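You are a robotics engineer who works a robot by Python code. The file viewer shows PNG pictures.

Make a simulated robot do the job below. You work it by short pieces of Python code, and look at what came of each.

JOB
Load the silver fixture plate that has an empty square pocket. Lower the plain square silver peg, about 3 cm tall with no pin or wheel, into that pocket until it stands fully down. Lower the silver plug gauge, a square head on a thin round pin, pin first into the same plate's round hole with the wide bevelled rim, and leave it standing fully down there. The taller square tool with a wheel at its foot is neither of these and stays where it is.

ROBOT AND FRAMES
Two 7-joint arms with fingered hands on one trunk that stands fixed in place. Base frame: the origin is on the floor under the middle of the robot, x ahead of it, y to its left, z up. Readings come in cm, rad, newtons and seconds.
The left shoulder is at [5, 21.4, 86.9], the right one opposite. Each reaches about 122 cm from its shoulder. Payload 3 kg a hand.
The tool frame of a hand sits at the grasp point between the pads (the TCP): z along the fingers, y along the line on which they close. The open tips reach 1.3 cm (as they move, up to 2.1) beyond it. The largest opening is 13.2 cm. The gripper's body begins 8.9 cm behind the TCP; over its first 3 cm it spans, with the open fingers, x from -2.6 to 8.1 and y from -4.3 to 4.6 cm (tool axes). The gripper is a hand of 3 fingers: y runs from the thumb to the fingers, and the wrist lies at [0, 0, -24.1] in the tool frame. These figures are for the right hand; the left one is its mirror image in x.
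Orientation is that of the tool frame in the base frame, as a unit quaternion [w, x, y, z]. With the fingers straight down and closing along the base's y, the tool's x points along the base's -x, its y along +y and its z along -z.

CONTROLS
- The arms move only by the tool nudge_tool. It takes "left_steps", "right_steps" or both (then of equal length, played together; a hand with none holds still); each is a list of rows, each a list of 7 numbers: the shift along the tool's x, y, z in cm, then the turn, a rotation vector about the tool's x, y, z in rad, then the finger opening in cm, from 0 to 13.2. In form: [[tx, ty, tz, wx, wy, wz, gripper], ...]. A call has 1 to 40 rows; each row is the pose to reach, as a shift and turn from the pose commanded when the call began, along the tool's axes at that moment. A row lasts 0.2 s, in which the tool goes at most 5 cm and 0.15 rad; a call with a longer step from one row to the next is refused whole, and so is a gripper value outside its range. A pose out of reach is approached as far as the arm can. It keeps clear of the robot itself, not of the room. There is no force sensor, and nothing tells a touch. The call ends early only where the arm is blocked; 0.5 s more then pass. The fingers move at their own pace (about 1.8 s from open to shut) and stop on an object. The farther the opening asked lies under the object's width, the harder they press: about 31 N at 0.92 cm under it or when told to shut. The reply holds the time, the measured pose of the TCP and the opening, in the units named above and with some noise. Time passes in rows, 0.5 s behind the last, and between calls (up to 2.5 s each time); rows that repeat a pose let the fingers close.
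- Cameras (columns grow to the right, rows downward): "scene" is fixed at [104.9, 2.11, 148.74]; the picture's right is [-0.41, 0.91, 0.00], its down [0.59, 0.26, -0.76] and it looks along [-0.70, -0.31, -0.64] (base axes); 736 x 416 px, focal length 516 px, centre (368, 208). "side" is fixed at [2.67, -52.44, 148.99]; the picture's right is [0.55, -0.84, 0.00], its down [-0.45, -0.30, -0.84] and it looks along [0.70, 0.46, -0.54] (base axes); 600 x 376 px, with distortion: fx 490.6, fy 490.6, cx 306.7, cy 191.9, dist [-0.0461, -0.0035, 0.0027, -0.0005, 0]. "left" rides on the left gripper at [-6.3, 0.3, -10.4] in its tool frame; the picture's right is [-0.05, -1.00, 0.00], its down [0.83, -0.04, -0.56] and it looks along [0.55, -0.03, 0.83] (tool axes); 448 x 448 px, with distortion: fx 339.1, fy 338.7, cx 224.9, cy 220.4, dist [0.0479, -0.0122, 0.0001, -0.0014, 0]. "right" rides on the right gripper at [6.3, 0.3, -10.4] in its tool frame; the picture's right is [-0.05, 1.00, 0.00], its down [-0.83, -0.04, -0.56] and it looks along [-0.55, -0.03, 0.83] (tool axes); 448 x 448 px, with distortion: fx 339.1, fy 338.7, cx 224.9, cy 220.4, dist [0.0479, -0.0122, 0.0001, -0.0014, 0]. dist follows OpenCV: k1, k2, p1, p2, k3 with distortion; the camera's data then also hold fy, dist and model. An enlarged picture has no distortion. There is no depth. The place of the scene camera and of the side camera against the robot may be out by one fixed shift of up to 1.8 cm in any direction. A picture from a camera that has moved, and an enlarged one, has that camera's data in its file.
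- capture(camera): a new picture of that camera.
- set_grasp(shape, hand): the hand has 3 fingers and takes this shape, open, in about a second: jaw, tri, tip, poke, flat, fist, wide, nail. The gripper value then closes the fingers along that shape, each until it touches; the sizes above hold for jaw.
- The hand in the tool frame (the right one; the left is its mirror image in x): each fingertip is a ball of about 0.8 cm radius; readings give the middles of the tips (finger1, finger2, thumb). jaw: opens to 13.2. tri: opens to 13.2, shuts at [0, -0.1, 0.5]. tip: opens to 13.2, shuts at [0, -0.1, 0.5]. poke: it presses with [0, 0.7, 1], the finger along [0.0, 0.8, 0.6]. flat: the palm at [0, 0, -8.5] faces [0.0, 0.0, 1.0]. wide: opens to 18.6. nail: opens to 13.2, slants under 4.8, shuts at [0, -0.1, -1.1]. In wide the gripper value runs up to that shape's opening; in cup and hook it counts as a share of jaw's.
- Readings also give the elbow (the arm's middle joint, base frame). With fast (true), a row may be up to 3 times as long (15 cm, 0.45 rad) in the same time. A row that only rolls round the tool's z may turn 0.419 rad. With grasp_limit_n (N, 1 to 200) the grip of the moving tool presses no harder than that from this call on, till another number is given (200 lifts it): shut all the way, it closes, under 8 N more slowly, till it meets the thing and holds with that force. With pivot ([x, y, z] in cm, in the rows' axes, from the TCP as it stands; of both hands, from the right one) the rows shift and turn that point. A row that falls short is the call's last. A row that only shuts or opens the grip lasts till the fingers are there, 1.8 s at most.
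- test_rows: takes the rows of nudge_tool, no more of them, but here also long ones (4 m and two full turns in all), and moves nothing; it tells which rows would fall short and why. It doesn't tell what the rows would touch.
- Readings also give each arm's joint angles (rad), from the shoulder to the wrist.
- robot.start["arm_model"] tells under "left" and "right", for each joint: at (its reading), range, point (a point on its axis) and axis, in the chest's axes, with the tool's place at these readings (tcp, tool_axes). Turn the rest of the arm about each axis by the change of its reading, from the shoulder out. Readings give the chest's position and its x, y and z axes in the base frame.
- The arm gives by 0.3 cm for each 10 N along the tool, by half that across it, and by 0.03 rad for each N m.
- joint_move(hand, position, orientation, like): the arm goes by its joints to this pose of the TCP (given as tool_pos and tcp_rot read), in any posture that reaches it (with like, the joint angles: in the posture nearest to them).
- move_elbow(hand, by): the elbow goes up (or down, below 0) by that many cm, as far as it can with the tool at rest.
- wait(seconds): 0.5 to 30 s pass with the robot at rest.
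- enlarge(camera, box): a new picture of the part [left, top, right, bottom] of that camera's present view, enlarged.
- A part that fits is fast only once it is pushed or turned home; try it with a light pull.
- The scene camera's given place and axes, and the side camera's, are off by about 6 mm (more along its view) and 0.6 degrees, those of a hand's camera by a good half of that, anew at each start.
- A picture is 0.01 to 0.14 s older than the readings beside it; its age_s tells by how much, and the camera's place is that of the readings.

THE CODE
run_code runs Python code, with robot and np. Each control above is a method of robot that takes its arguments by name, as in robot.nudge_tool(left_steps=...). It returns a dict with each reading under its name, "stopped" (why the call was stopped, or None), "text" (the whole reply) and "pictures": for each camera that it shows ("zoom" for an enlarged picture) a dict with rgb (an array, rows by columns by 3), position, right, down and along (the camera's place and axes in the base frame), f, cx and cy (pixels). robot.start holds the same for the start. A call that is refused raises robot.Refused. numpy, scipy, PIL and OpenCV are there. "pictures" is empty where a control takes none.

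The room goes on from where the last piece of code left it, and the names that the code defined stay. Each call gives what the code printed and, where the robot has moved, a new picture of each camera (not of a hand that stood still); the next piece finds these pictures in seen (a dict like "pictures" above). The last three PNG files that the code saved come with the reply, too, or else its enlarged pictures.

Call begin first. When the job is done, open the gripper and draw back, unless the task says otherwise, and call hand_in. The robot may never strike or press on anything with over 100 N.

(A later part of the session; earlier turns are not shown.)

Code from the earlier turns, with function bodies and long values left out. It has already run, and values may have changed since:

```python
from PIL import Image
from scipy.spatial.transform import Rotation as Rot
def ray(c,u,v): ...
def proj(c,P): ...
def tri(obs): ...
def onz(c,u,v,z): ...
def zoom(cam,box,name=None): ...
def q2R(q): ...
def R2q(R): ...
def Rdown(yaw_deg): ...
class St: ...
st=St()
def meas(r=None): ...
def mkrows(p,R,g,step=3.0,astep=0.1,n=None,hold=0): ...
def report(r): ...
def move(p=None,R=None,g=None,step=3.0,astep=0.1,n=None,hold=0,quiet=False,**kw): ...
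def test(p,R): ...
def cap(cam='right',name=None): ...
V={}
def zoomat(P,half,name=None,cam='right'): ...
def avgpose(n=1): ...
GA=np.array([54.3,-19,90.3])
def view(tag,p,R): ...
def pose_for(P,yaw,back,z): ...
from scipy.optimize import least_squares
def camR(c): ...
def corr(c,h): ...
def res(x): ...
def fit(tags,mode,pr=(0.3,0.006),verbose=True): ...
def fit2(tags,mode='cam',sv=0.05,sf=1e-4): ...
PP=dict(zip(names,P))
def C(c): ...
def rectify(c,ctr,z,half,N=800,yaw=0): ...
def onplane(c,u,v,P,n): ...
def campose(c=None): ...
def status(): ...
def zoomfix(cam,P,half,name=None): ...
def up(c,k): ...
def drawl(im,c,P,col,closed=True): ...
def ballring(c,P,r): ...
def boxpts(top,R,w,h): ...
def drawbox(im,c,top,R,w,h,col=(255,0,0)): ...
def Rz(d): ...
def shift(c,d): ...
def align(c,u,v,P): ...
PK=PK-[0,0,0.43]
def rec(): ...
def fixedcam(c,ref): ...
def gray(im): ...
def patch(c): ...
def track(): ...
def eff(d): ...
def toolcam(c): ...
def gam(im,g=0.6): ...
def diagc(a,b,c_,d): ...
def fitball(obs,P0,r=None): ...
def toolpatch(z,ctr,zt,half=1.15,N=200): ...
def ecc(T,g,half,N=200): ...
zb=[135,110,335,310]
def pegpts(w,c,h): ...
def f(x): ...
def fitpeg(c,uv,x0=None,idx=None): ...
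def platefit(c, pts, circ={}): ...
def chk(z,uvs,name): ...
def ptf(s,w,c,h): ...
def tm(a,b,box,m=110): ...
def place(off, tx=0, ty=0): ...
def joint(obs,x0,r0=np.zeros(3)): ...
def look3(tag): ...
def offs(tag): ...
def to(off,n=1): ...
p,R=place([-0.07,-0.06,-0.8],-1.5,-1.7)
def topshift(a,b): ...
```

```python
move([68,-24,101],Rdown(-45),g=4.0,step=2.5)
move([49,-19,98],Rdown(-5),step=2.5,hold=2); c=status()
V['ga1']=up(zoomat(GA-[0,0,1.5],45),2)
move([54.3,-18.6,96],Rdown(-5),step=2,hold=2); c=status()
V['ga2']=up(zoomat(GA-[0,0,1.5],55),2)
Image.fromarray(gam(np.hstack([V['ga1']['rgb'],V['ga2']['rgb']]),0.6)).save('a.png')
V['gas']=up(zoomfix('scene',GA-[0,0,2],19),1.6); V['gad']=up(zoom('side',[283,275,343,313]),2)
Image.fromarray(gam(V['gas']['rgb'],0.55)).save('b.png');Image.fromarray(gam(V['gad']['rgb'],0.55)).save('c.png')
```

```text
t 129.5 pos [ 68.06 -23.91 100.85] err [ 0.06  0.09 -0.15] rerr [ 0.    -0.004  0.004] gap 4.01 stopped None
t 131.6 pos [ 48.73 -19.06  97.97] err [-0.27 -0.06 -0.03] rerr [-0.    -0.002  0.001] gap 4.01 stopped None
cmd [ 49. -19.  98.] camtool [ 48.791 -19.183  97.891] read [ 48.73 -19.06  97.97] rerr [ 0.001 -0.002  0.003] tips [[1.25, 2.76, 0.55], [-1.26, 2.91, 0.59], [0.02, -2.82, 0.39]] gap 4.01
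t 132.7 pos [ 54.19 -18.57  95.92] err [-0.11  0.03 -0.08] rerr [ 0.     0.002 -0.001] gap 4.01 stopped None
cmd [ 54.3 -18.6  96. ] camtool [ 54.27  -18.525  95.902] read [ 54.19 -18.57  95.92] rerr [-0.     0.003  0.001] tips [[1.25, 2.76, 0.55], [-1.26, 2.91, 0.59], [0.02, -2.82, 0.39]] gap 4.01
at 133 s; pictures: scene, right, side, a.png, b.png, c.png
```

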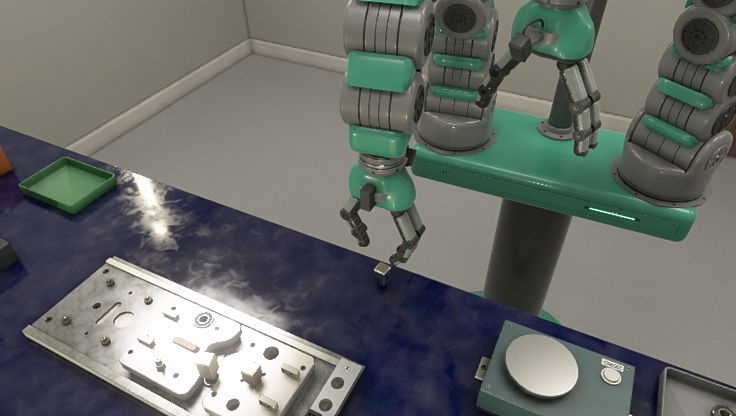

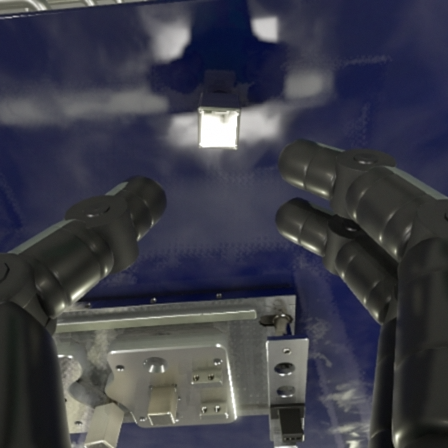

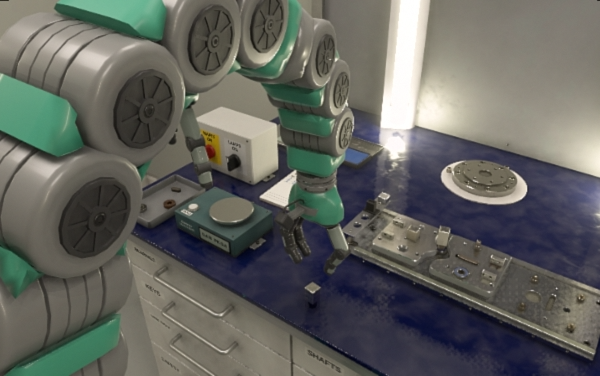

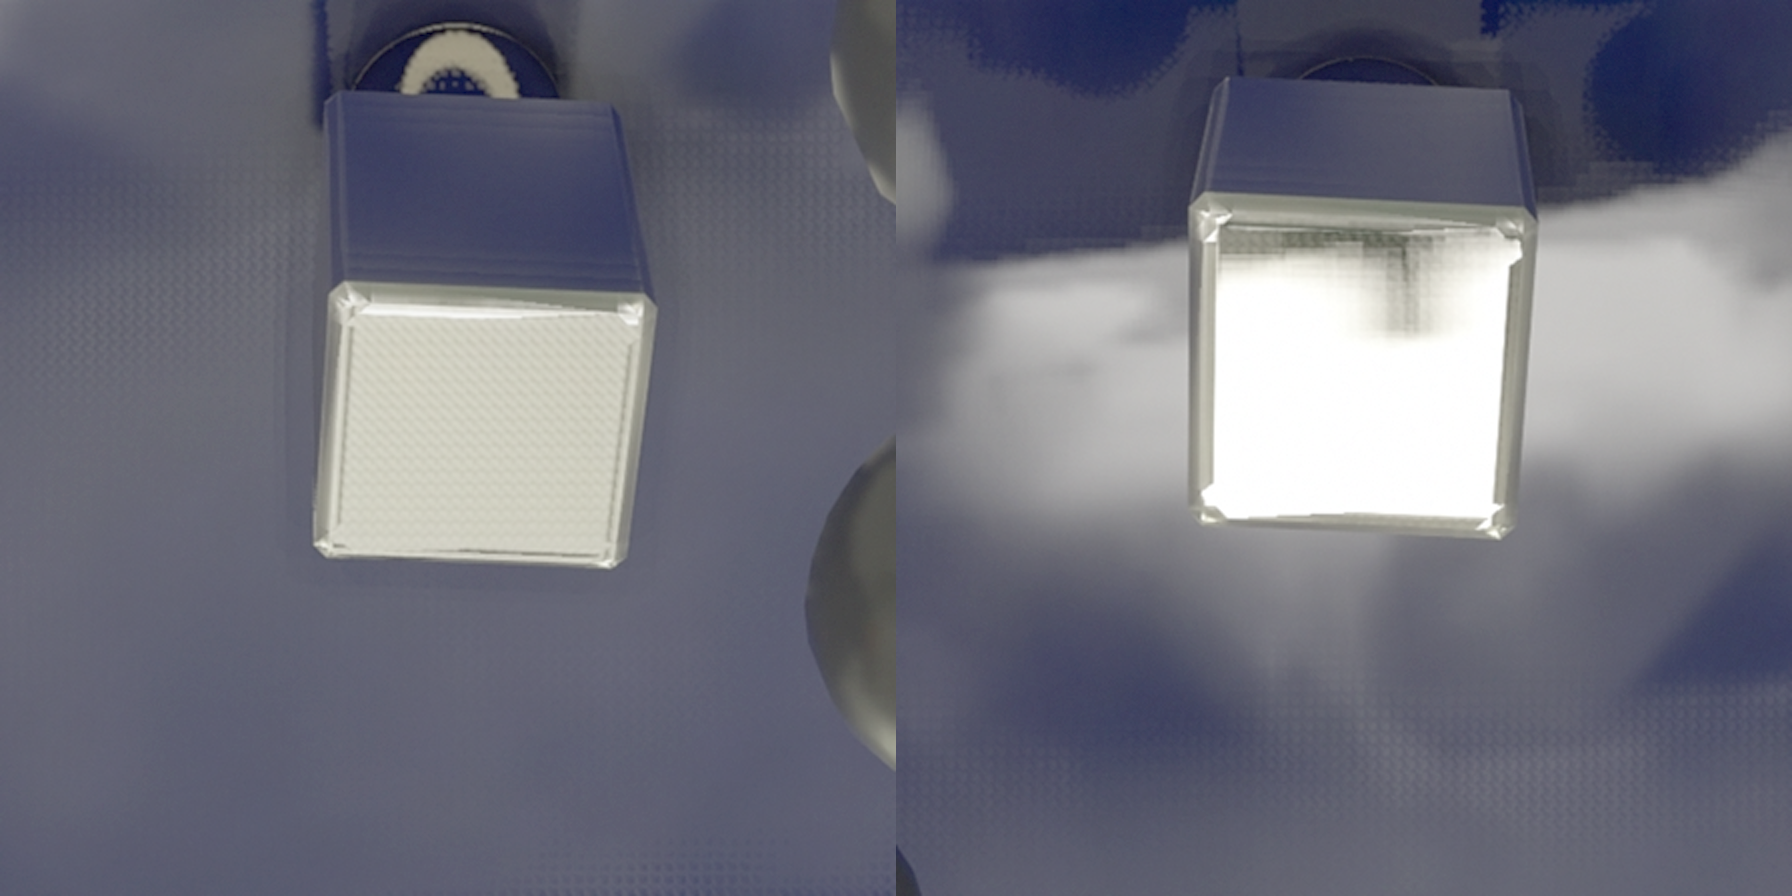

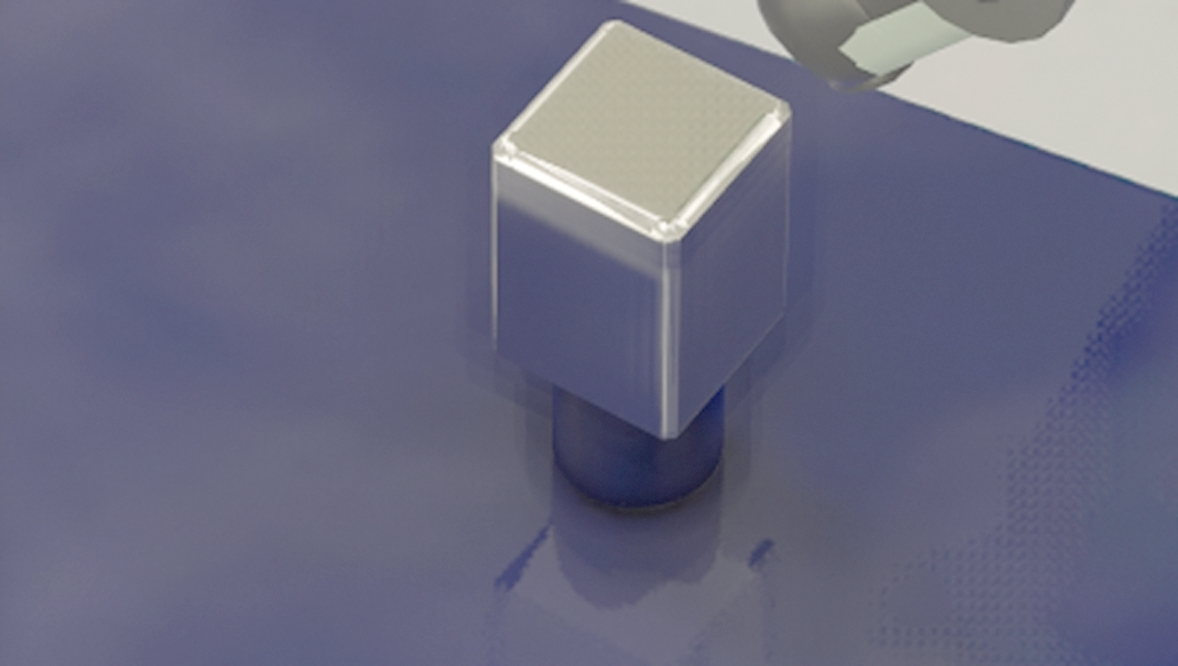

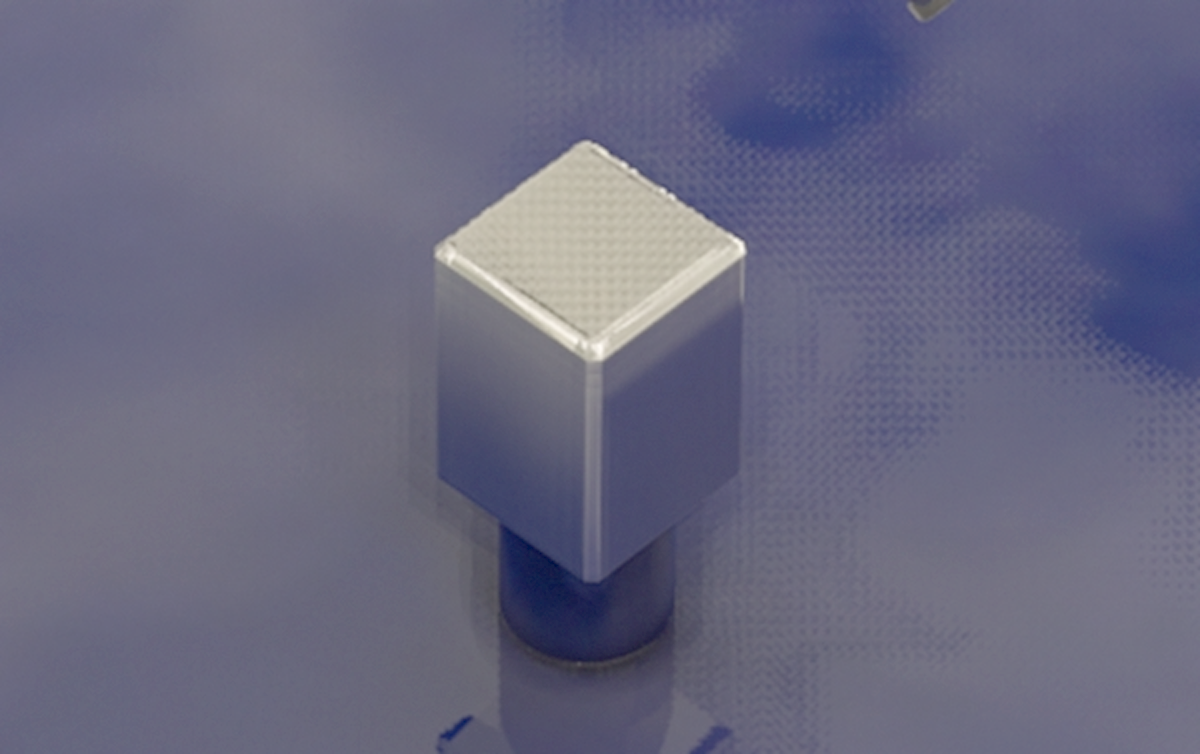

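```python
GO=[(C(V['ga1']),[('w,-v,b',(341,91)),('w,v,b',(611,102)),('w,-v,c',(345,281)),('w,v,c',(643,292)),('-w,-v,c',(327,558)),('-w,v,c',(614,569)),('v,-w,c',(329,294)),('v,w,c',(657,305)),('-v,-w,c',(314,545)),('-v,w,c',(627,558))],[(458,22),(358,84),(556,88)],0.012,0.07),
(C(V['ga2']),[('w,-v,b',(331,78)),('w,v,b',(614,90)),('w,-v,c',(309,192)),('w,v,c',(627,206)),('-w,-v,c',(308,524)),('-w,v,c',(607,539)),('v,-w,c',(294,208)),('v,w,c',(641,223)),('-v,-w,c',(294,510)),('-v,w,c',(621,526))],[(470,57)],0.012,0.07),
(V['gas'],[('-m,m,c',(672,243)),('-m,m,b',(670,436)),('-w,-v,c',(492,152)),('v,w,c',(791,113)),('v,w,b',(785,316))],[(637,506),(554,445),(723,440)],0.025,1.0),
(V['gad'],[('m,-m,c',(595,362)),('m,-m,b',(593,581)),('w,v,c',(436,257)),('w,v,b',(439,477)),('-v,-w,c',(745,255)),('-v,-w,b',(739,473))],[(587,662),(501,605),(675,605)],0.025,1.0)]
def f(x):
    top=x[:3]; R=Rdown(x[3]); w,c,h,L,r=x[4:9]; out=[]
    for i,(cam,pg,pin,sg,ss) in enumerate(GO):
        cs=shift(cam,x[9+3*i:12+3*i]); sc=np.linalg.norm(top-cam['position'])/cam['f']
        M=np.array([ptf(s,w,c,h) for s,_ in pg])
        out.append(((proj(cs,M@R.T+top)-np.array([uv for _,uv in pg]))*sc/sg).ravel())
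        out.append([(np.linalg.norm(onz(cs,*uv,top[2]-L)[:2]-top[:2])-r)/sg for uv in pin])
        out.append(x[9+3*i:12+3*i]/ss)
    return np.concatenate(out)
s=least_squares(f,np.r_[54.3,-18.6,90.3,-9,0.96,0.08,2.8,4.4,0.7,np.zeros(12)])
print(s.x[:9],s.x[9:],s.cost,np.sqrt(np.diag(np.linalg.inv(s.jac.T@s.jac)))[:9]); G=s.x[:9].copy()
```

```text
[ 53.547 -18.597  90.22  -10.476   0.983   0.086   2.776   4.26    0.776] [ 0.042  0.001 -0.01  -0.037 -0.003  0.011 -0.06  -0.309  0.182 -1.223
  0.831  0.111] 16.555549563876298 [0.09  0.05  0.168 0.116 0.01  0.004 0.029 0.044 0.011]
at 133 s; pictures: none, as the robot has not moved
```

```python
GA=G[:3].copy(); Rg=Rdown(G[3])
pg0=GA+Rg@np.array([0,-0.12,0])+[0.08,0,0]
move([pg0[0],pg0[1],92.5],Rg,step=1,hold=1)
move([pg0[0],pg0[1],90.0],step=0.6,hold=1)
move(g=3.0,hold=1); c=status()
V['q1']=up(zoom('right',zb),2); Image.fromarray(gam(V['q1']['rgb'],0.55)).save('a.png')
V['qs']=up(zoomfix('scene',GA-[0,0,1.2],19),1.6); V['qd']=up(zoom('side',[283,272,343,310]),2)
Image.fromarray(gam(V['qs']['rgb'],0.55)).save('b.png');Image.fromarray(gam(V['qd']['rgb'],0.55)).save('c.png')
```

```text
t 133.9 pos [ 53.42 -18.83  92.39] err [-0.186 -0.115 -0.11 ] rerr [-0.002  0.     0.007] gap 4.01 stopped None
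t 135.3 pos [ 53.29 -18.67  89.68] err [-0.316  0.045 -0.32 ] rerr [-0.002  0.     0.007] gap 4.01 stopped None
t 136.5 pos [ 53.29 -18.67  89.71] err [-0.316  0.045 -0.29 ] rerr [-0.002  0.     0.007] gap 2.87 stopped None
cmd [ 53.606 -18.715  90.   ] camtool [ 53.392 -18.68   89.596] read [ 53.29 -18.67  89.71] rerr [0.    0.001 0.005] tips [[1.18, 2.25, 0.56], [-1.21, 2.29, 0.47], [0.0, -2.36, 0.4]] gap 2.87
at 137 s; pictures: scene, right, side, a.png, b.png, c.png
```

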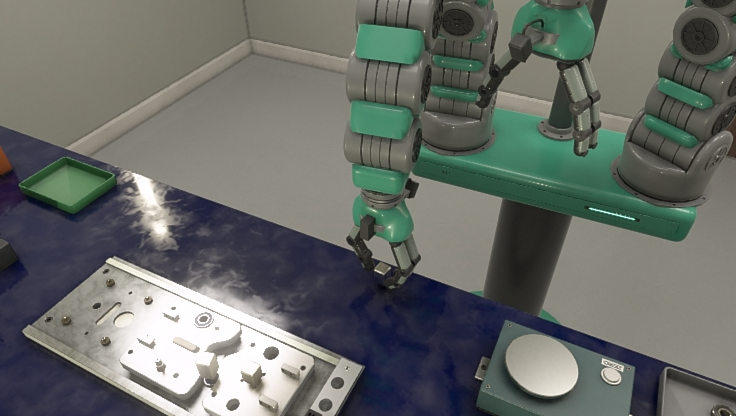

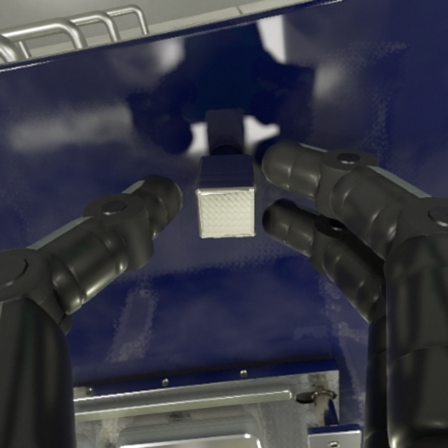

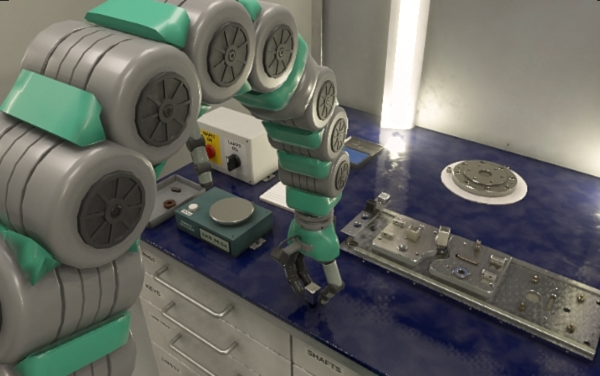

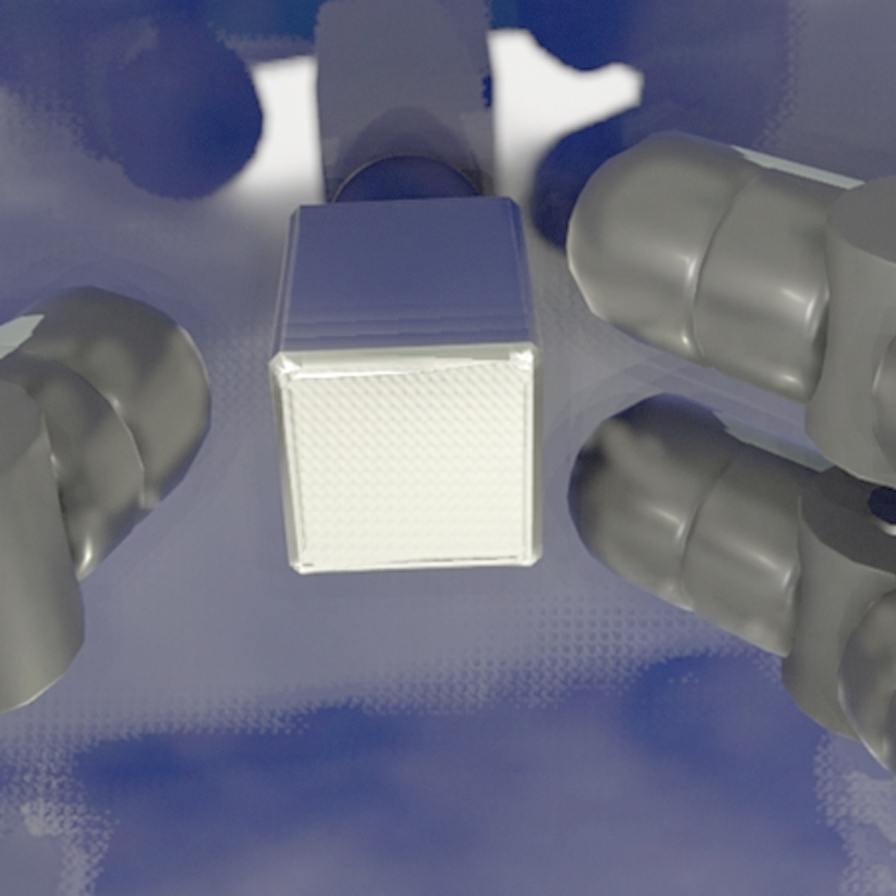

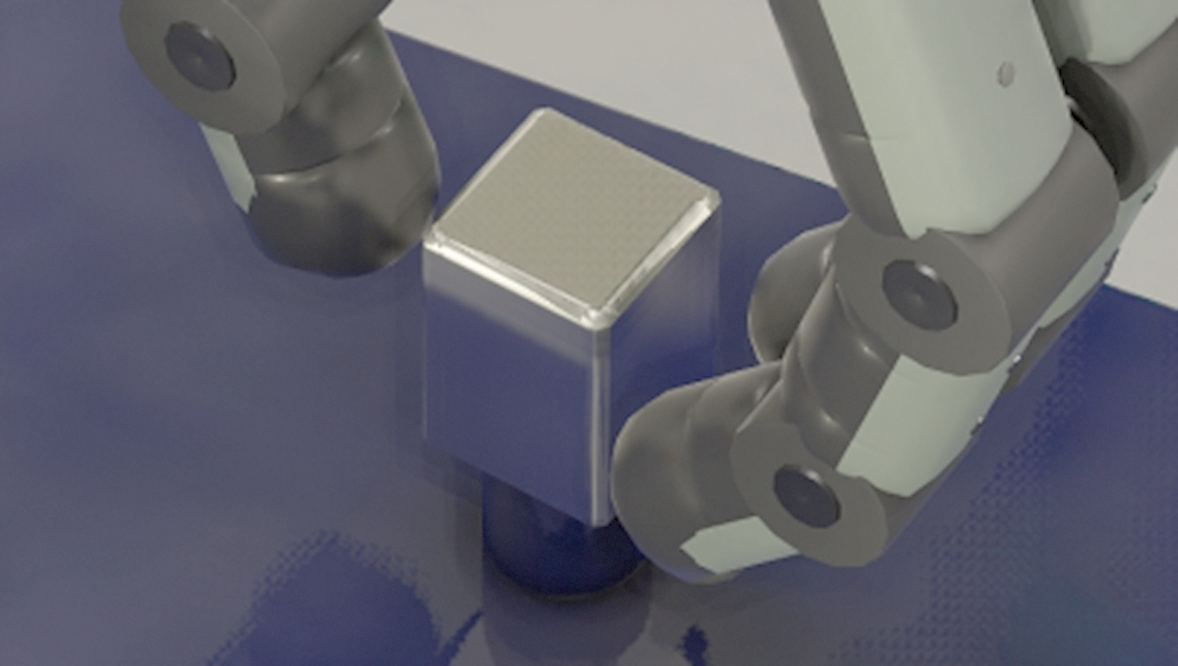

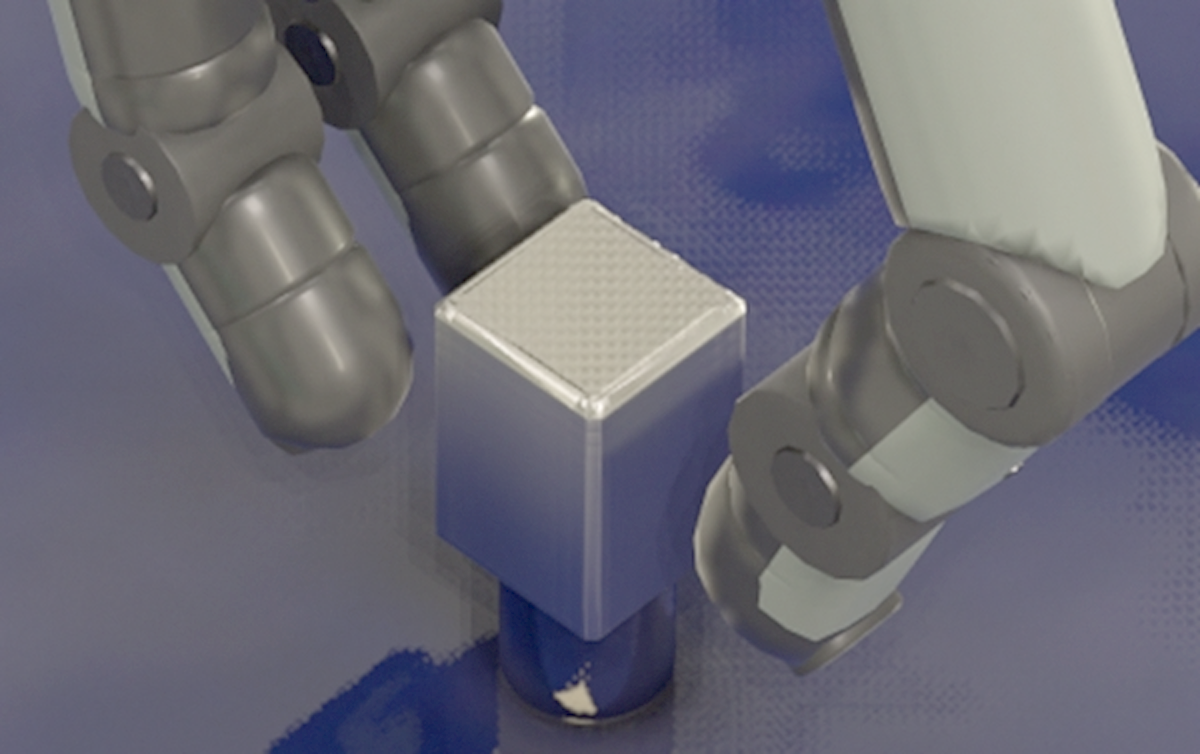

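```python
def fitg(c,pg,dims):
    M=np.array([ptf(s,*dims) for s,_ in pg]); uv=np.array([u for _,u in pg],float)
    s=least_squares(lambda x:(proj(c,M@Rot.from_rotvec(x[3:]).as_matrix().T+x[:3])-uv).ravel(),np.r_[0,0,-0.3,0,0,0])
    print('head in tool',s.x[:3],'deg',np.degrees(s.x[3:]),'rms',s.fun.std()); return s.x
GD=G[4:7]
xq=fitg(toolcam(V['q1']),[('w,-v,b',(301,207)),('w,v,b',(510,197)),('w,-v,c',(282,350)),('w,v,c',(531,342)),('-w,-v,c',(300,573)),('-w,v,c',(531,566)),('v,-w,c',(270,362)),('v,w,c',(542,350)),('-v,-w,c',(289,565)),('-v,w,c',(542,557))],GD)
zh=C(V['q1']); p,R=campose(V['q1']); top=p+R@xq[:3]
zs2=align(V['qs'],601,331,top+R@[-0.94,0.94,0.086]); zd2=align(V['qd'],595,421,top+R@[0.94,-0.94,0.086])
sil={'f1':[(zh,[(660,133),(608,160),(577,205),(568,245),(583,295),(622,330)]),(zs2,[(800,235),(763,265),(748,310),(760,357)]),(zd2,[(400,305),(413,355),(402,405),(370,437),(335,447)])],
'f2':[(zh,[(655,395),(605,418),(577,458),(568,492),(580,535),(620,573)]),(zs2,[(660,393),(625,425),(612,470),(622,525),(660,566)])],
'th':[(zh,[(95,288),(150,303),(195,342),(211,395),(199,455)]),(zs2,[(432,135),(441,185),(425,232),(385,268),(340,277)]),(zd2,[(712,480),(695,525),(698,572),(722,615)])]}
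for nm,t in zip(['f1','f2','th'],st.last['right_fingertips']):
    x,e=fitball(sil[nm],p+R@np.array(t)); print(nm,'rel top',R.T@(x[:3]-top),'r',x[3],e,'tool',R.T@(x[:3]-p),t)
```

```text
head in tool [-0.105  0.159 -0.497] deg [-0.215 -0.752  0.556] rms 1.043256809318226
f1 rel top [1.205 2.066 1.152] r 0.7949265614197519 0.017627095056165182 tool [1.099 2.226 0.655] [1.18, 2.25, 0.56]
f2 rel top [-1.083  2.126  1.138] r 0.8230809450706118 0.014130959414929143 tool [-1.188  2.286  0.641] [-1.21, 2.29, 0.47]
th rel top [ 0.07  -2.488  1.071] r 0.8949768526502413 0.00914012149049186 tool [-0.035 -2.329  0.574] [0.0, -2.36, 0.4]
at 137 s; pictures: none, as the robot has not moved
```

```python
def gtrack():
    h=up(zoom('right',zb),2); s_=up(zoomfix('scene',GA-[0,0,1.2],19),1.6); d_=up(zoom('side',[283,272,343,310]),2)
    ds,m1=tm(V['qs']['rgb'],s_['rgb'],(730,200,1050,580),80); dd,m2=tm(V['qd']['rgb'],d_['rgb'],(60,90,400,440),80); dh,m3=tm(V['q1']['rgb'],h['rgb'],(262,335,550,580),80)
    Pt=top+[0,0,1]
    f=lambda d:np.r_[(proj(V['qs'],Pt+d)-proj(V['qs'],Pt))[0]-ds,(proj(V['qd'],Pt+d)-proj(V['qd'],Pt))[0]-dd,(proj(zh,top-d)-proj(zh,top))[0]-dh]
    s=least_squares(f,np.zeros(3)); d=R.T@s.x; print(np.round([m1,m2,m3],2),'hand moved (tool)',d,'res',np.abs(s.fun).max().round(1)); return d,h
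want=np.array([-0.065,0.02,-0.2]); d=np.zeros(3)
for i in range(8):
    e=want-d
    if i>0 and abs(e[0])<0.04 and abs(e[1])<0.07 and abs(e[2])<0.13: break
    move(st.p+st.R@(e*(1 if i==0 else 0.7)),n=1,hold=2,quiet=True); d,h=gtrack()
Image.fromarray(gam(h['rgb'],0.55)).save('a.png')
```

```text
[0.84 0.94 0.87] hand moved (tool) [-0.084  0.074 -0.248] res 2.6
at 137 s; pictures: scene, side, a.png
```

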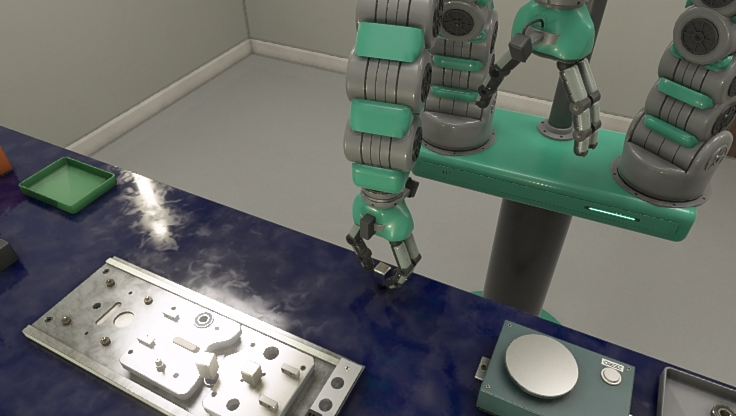

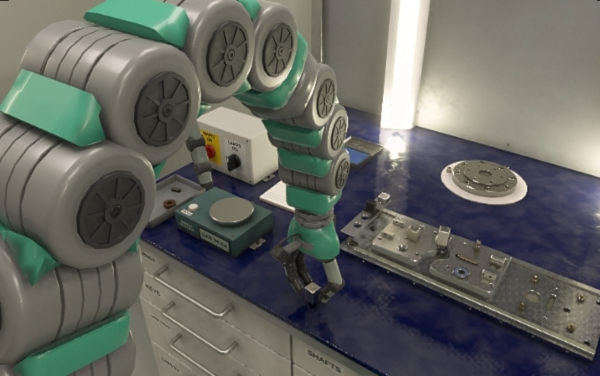

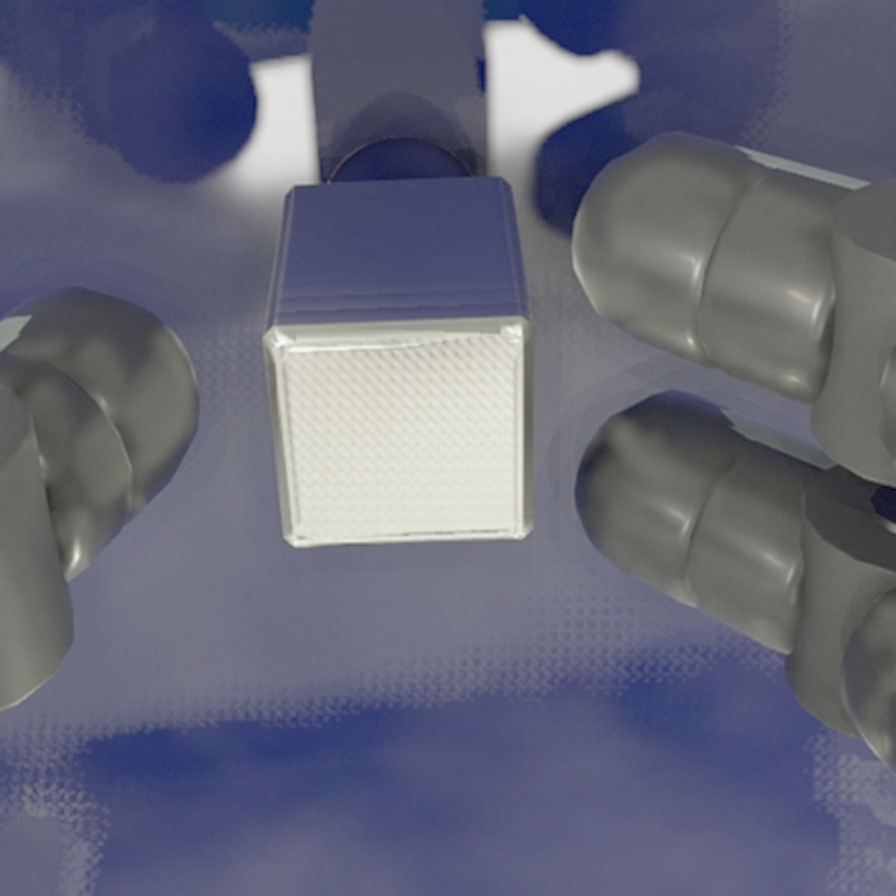

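```python
move(g=0.0,hold=4,grasp_limit_n=6); c=status()
V['q2']=up(zoom('right',zb),2); Image.fromarray(gam(V['q2']['rgb'],0.55)).save('a.png')
V['qs2']=up(zoomfix('scene',GA-[0,0,1.2],19),1.6); V['qd2']=up(zoom('side',[283,272,343,310]),2)
Image.fromarray(gam(V['qs2']['rgb'],0.55)).save('b.png');Image.fromarray(gam(V['qd2']['rgb'],0.55)).save('c.png')
```

```text
t 138.8 pos [ 53.47 -18.63  89.89] err [-0.203  0.077 -0.31 ] rerr [-0.002  0.     0.007] gap 1.45 stopped None
cmd [ 53.673 -18.707  90.2  ] camtool [ 53.568 -18.74   89.9  ] read [ 53.47 -18.63  89.89] rerr [-0.001  0.002  0.005] tips [[1.24, 1.74, 0.53], [-1.13, 1.75, 0.48], [-0.02, -1.57, 0.39]] gap 1.45
at 139 s; pictures: scene, right, side, a.png, b.png, c.png
```

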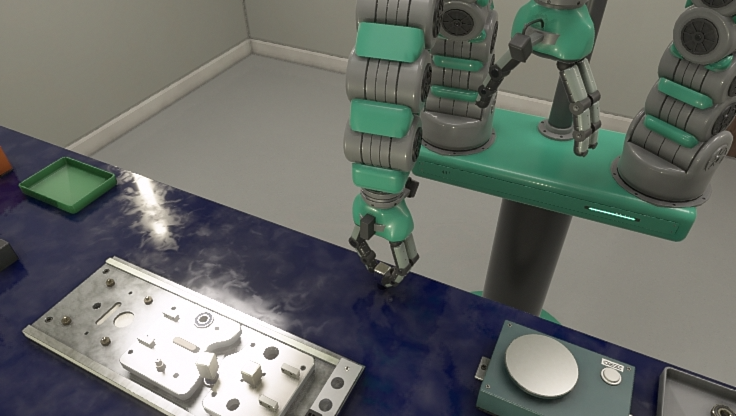

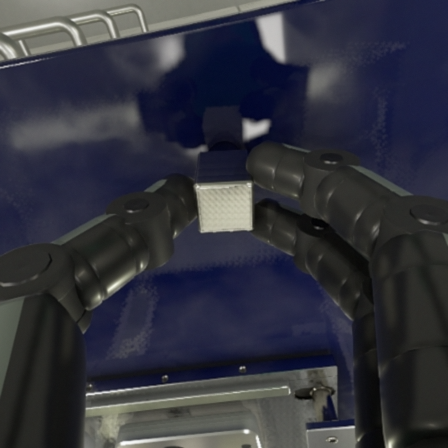

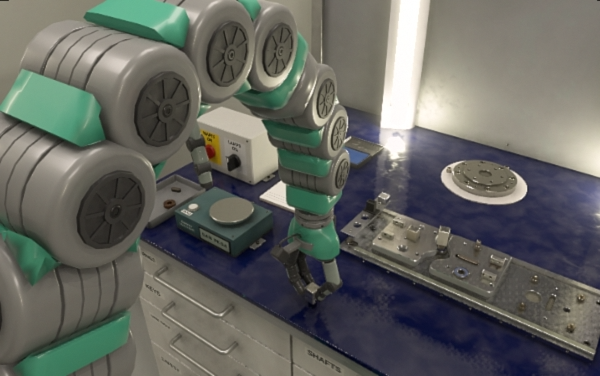

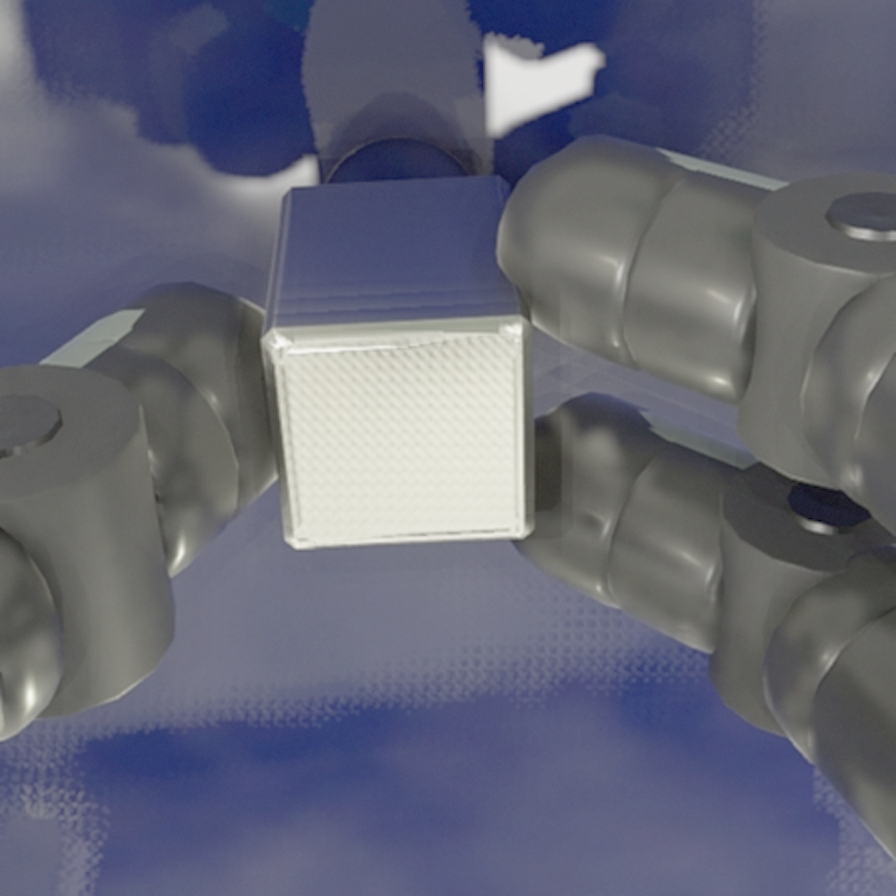

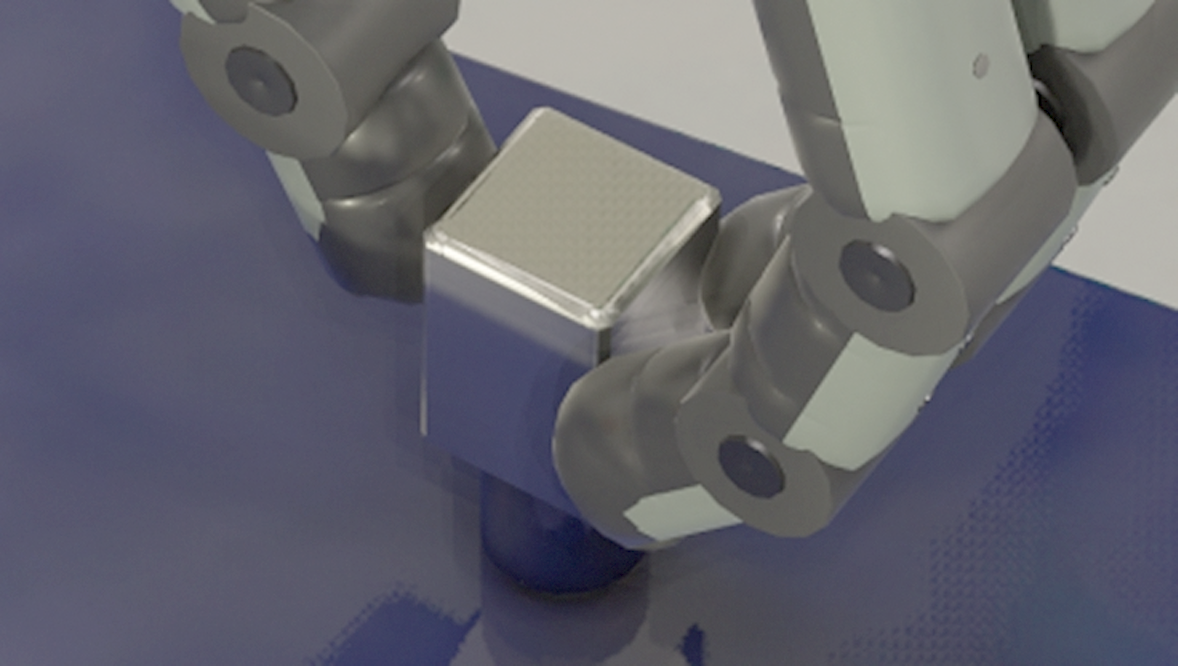

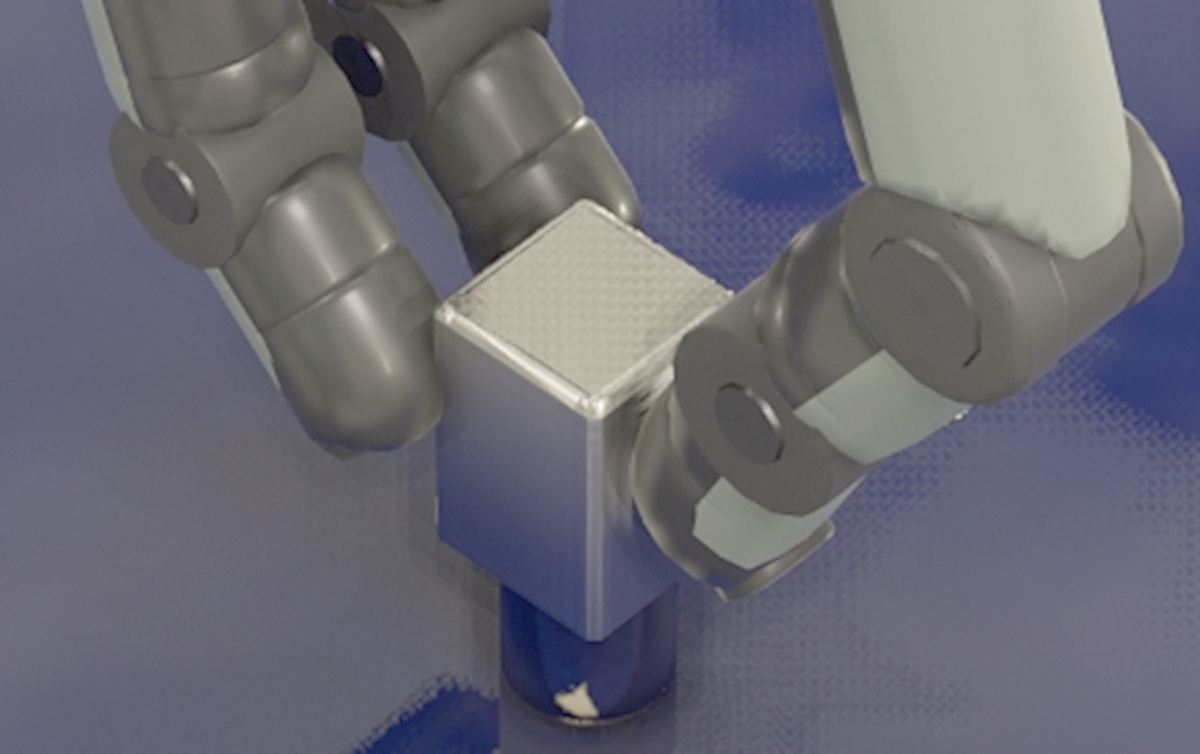

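```python
move(st.p+[0,0,2],step=0.5,hold=1); V['q3']=up(zoom('right',zb),2); print(tm(V['q2']['rgb'],V['q3']['rgb'],(255,170,540,555),40))
move(st.p+[0,0,4.5],step=1,hold=1)
HOLE=PP['bev']+[-0.04,0,0]
move([HOLE[0]+0.05,HOLE[1]-0.1,96.7],Rdown(-2.6),step=1.5,hold=1)
move([HOLE[0]+0.05,HOLE[1]-0.1,94.0],step=0.6,hold=2); c=status()
V['q4']=up(zoom('right',zb),2); print(tm(V['q2']['rgb'],V['q4']['rgb'],(255,170,540,555),40))
def lookg(tag):
    V['s'+tag]=up(zoomfix('scene',HOLE+[0,0,1.6],22),1.6); V['d'+tag]=up(zoomfix('side',HOLE+[0,0,1.5],19),2)
    Image.fromarray(V['s'+tag]['rgb']).save('b.png');Image.fromarray(gam(V['d'+tag]['rgb'],0.8)).save('c.png')
    V['h'+tag]=up(zoom('right',[155,100,295,240]),2);Image.fromarray(gam(V['h'+tag]['rgb'],0.8)).save('a.png')
lookg('30')
```

```text
t 140.2 pos [ 53.55 -18.62  92.05] err [-0.123  0.087 -0.15 ] rerr [-0.002  0.     0.007] gap 1.45 stopped None
(array([0., 0.]), 0.945433497428894)
t 141.6 pos [ 53.57 -18.63  96.44] err [-0.103  0.077 -0.26 ] rerr [-0.002  0.     0.007] gap 1.45 stopped None
t 145.0 pos [ 72.94 -27.07  96.59] err [-0.105 -0.263 -0.11 ] rerr [-0.004  0.     0.005] gap 1.44 stopped None
t 146.5 pos [ 72.87 -26.78  93.86] err [-0.175  0.027 -0.14 ] rerr [-0.004  0.     0.005] gap 1.44 stopped None
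cmd [ 73.045 -26.807  94.   ] camtool [ 72.945 -26.772  93.779] read [ 72.87 -26.78  93.86] rerr [-0.005  0.001  0.004] tips [[1.24, 1.74, 0.53], [-1.13, 1.75, 0.48], [-0.04, -1.47, 0.45]] gap 1.44
(array([ 1., -1.]), 0.720751166343689)
at 147 s; pictures: scene, right, side, b.png, c.png, a.png
```

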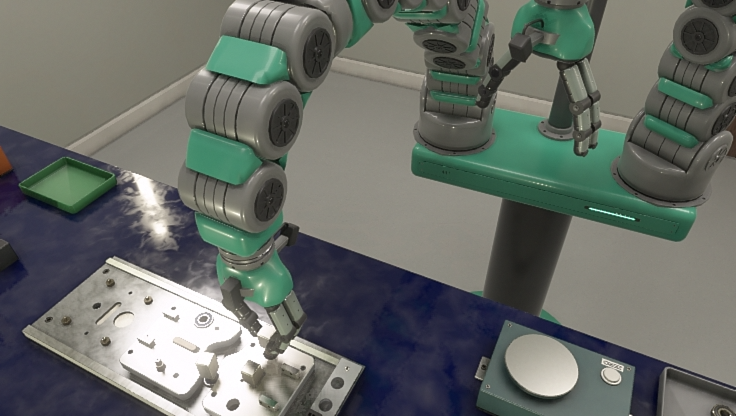

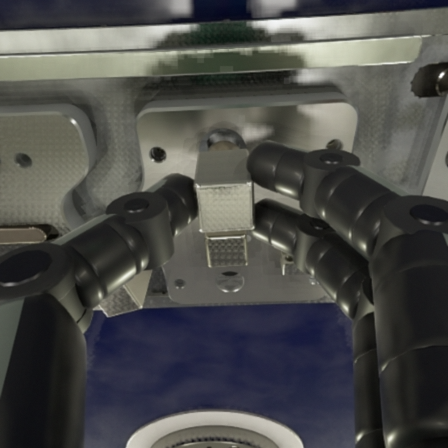

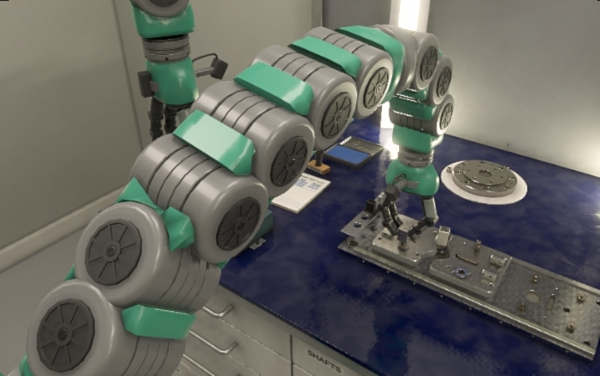

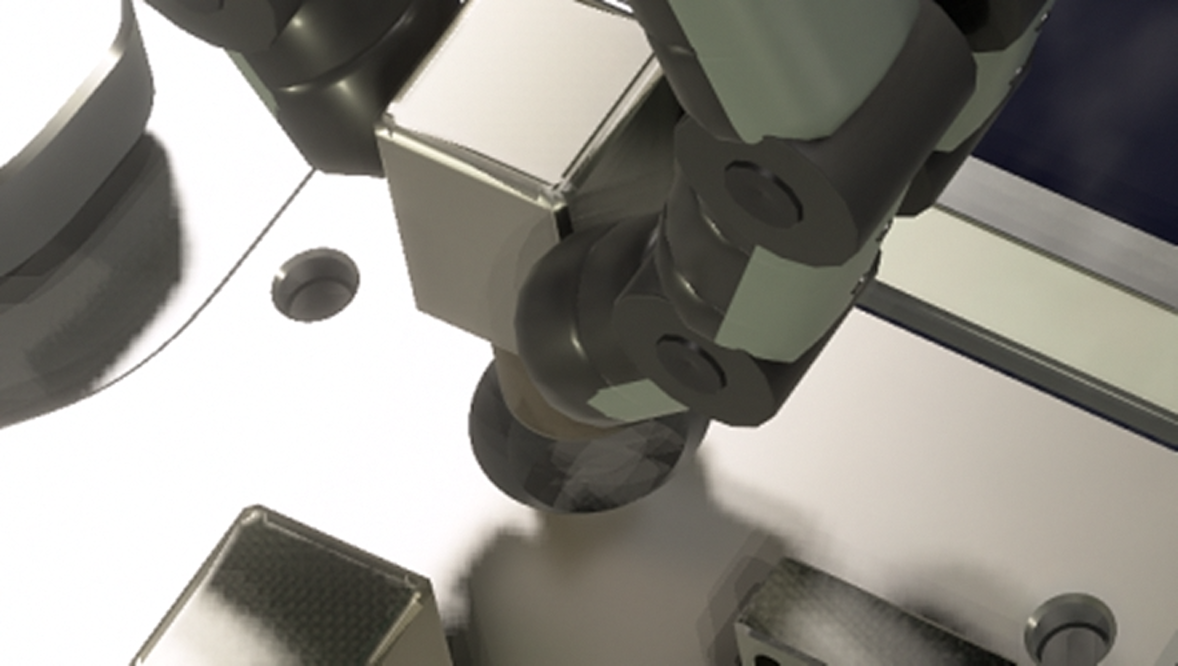

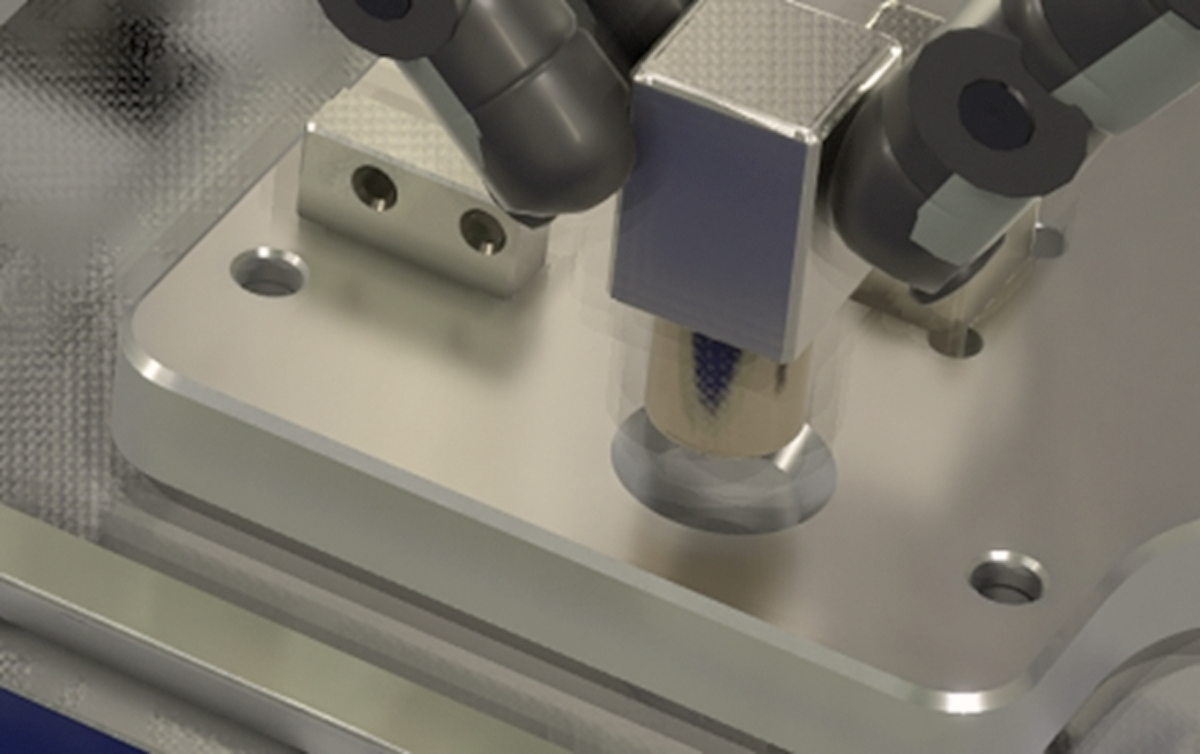

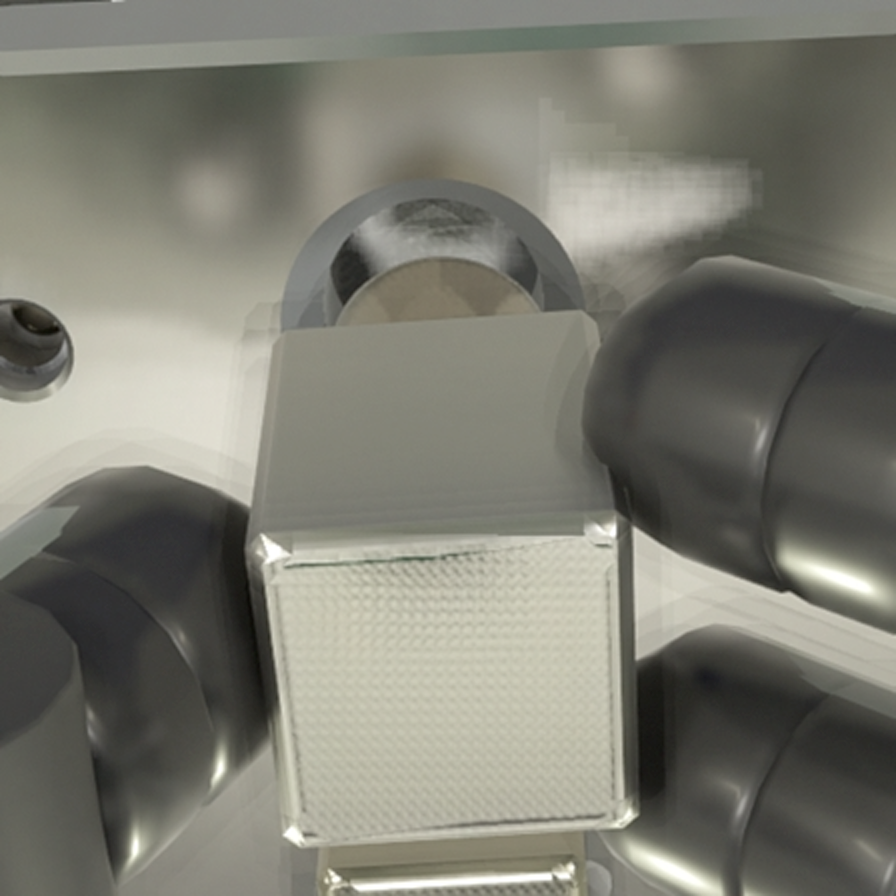

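```python
def jointg(obs,x0):
    n=len(obs); H0=PP['bev']
    def f(x):
        Rw=Rot.from_rotvec(x[3:6]).as_matrix()@Rdown(-2.6); w,c,h,L,r=x[6:11]; out=[]; B=H0+x[:3]
        for i,(cam,pf,bev,pg,pin,sg) in enumerate(obs):
            cs=shift(cam,x[11+3*i:14+3*i]); sc=np.linalg.norm(H0-cam['position'])/cam['f']
            if pf: out.append(((proj(cs,[PP[k] for k in pf])-np.array(list(pf.values())))*sc/sg/1.5).ravel())
            out.append([(np.linalg.norm(onz(cs,*uv,H0[2])-H0)-1.09)/sg for uv in bev])
            M=np.array([ptf(s,w,c,h) for s,_ in pg])-[0,0,L]
            out.append(((proj(cs,M@Rw.T+B)-np.array([uv for _,uv in pg]))*sc/sg).ravel())
            out.append([(np.linalg.norm(onplane(cs,*uv,B,Rw[:,2])-B)-r)/sg for uv in pin])
            out.append(x[11+3*i:14+3*i]/(0.15 if i==0 else 1.5))
        out.append((x[6:11]-G[4:9])/[0.015,0.01,0.04,0.05,0.015]); out.append(x[3:6]/0.05)
        return np.concatenate(out)
    s=least_squares(f,np.r_[x0,0,0,0,G[4:9],np.zeros(3*n)])
    print('pin tip - hole',s.x[:3],'rot deg',np.degrees(s.x[3:6]),'dims',s.x[6:11],'cost',s.cost,'maxres',np.abs(s.fun).max()); return s.x
x=jointg([(C(V['h30']),dict(sNR=(17,350)),[(435,179),(330,220),(285,300),(540,218),(583,295)],[('w,-v,b',(285,333)),('w,v,b',(583,310)),('w,-v,c',(262,532)),('w,v,c',(613,507)),('-w,-v,c',(299,846)),('-w,v,c',(626,827))],[(437,257),(370,280),(337,322),(505,277),(540,310)],0.015),
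(V['d30'],dict(sNL=(269,271),sNR=(1008,577),rNR=(956,341)),[(611,457),(836,480),(740,534),(660,513),(815,512),(640,408)],[('m,-m,c',(811,150)),('m,-m,b',(790,361)),('w,v,c',(633,82)),('w,v,b',(612,294)),('-v,-w,c',(901,55))],[(646,405),(680,443),(735,457),(785,445),(805,420)],0.03),
(V['s30'],dict(sNR=(315,285),sNL=(1070,633)),[(469,425),(575,514),(495,485),(660,488),(709,425),(493,362)],[('-w,-v,c',(376,133)),('-w,-v,b',(419,311)),('-m,m,c',(560,207))],[(505,400),(540,433),(580,441),(620,431)],0.025)],[0,0,0.7])
X30=x.copy(); P30=st.p.copy(); R30=st.R.copy()
```

```text
pin tip - hole [-0.005  0.05   0.681] rot deg [-0.75   0.178  1.126] dims [0.991 0.09  2.746 4.252 0.777] cost 13.247196409041157 maxres 1.3998354382929585
at 147 s; pictures: none, as the robot has not moved
```

```python
tipT=np.array([0,0.08,3.95])
Bg=P30+R30@tipT-X30[:3]
Rg2=Rot.from_rotvec(-X30[3:6]*[0.8,0.8,0]).as_matrix()@R30
def gplace(off): return Bg+np.array(off)-Rg2@tipT
move(gplace([0,0,0.1]),Rg2,n=2,hold=1)
move(gplace([0,0,-0.5]),n=4,hold=2); lookg('31')
def gchk(tag):
    dd,m=tm(V['d30']['rgb'],V['d'+tag]['rgb'],(610,30,830,330),200); df,m2=tm(V['d30']['rgb'],V['d'+tag]['rgb'],(850,20,1100,290),200); dp,m4=tm(V['d30']['rgb'],V['d'+tag]['rgb'],(930,520,1080,730),30)
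    dh,m3=tm(V['h30']['rgb'],V['h'+tag]['rgb'],(245,490,640,850),60)
    k=(proj(V['d30'],HOLE+[0,0,2])-proj(V['d30'],HOLE+[0,0,3]))[0]
    print('head px',dd,'thumb px',df,'plate px',dp,'in-hand px',dh,np.round([m,m2,m3,m4],2),'px per cm down',k,'tip z',X30[2]-dd[1]/k[1])
gchk('31')
```

```text
t 147.2 pos [ 72.98 -26.82  93.17] err [-0.06   0.078 -0.247] rerr [-0.003 -0.004  0.001] gap 1.44 stopped None
t 148.5 pos [ 72.89 -26.86  92.72] err [-0.15   0.038 -0.097] rerr [-0.003 -0.002  0.001] gap 1.44 stopped None
head px [-4. 95.] thumb px [ -5. 100.] plate px [0. 0.] in-hand px [0. 0.] [0.91 0.73 0.91 0.98] px per cm down [-10.377  82.042] tip z -0.47650885033075774
at 149 s; pictures: scene, right, side, b.png, c.png, a.png
```

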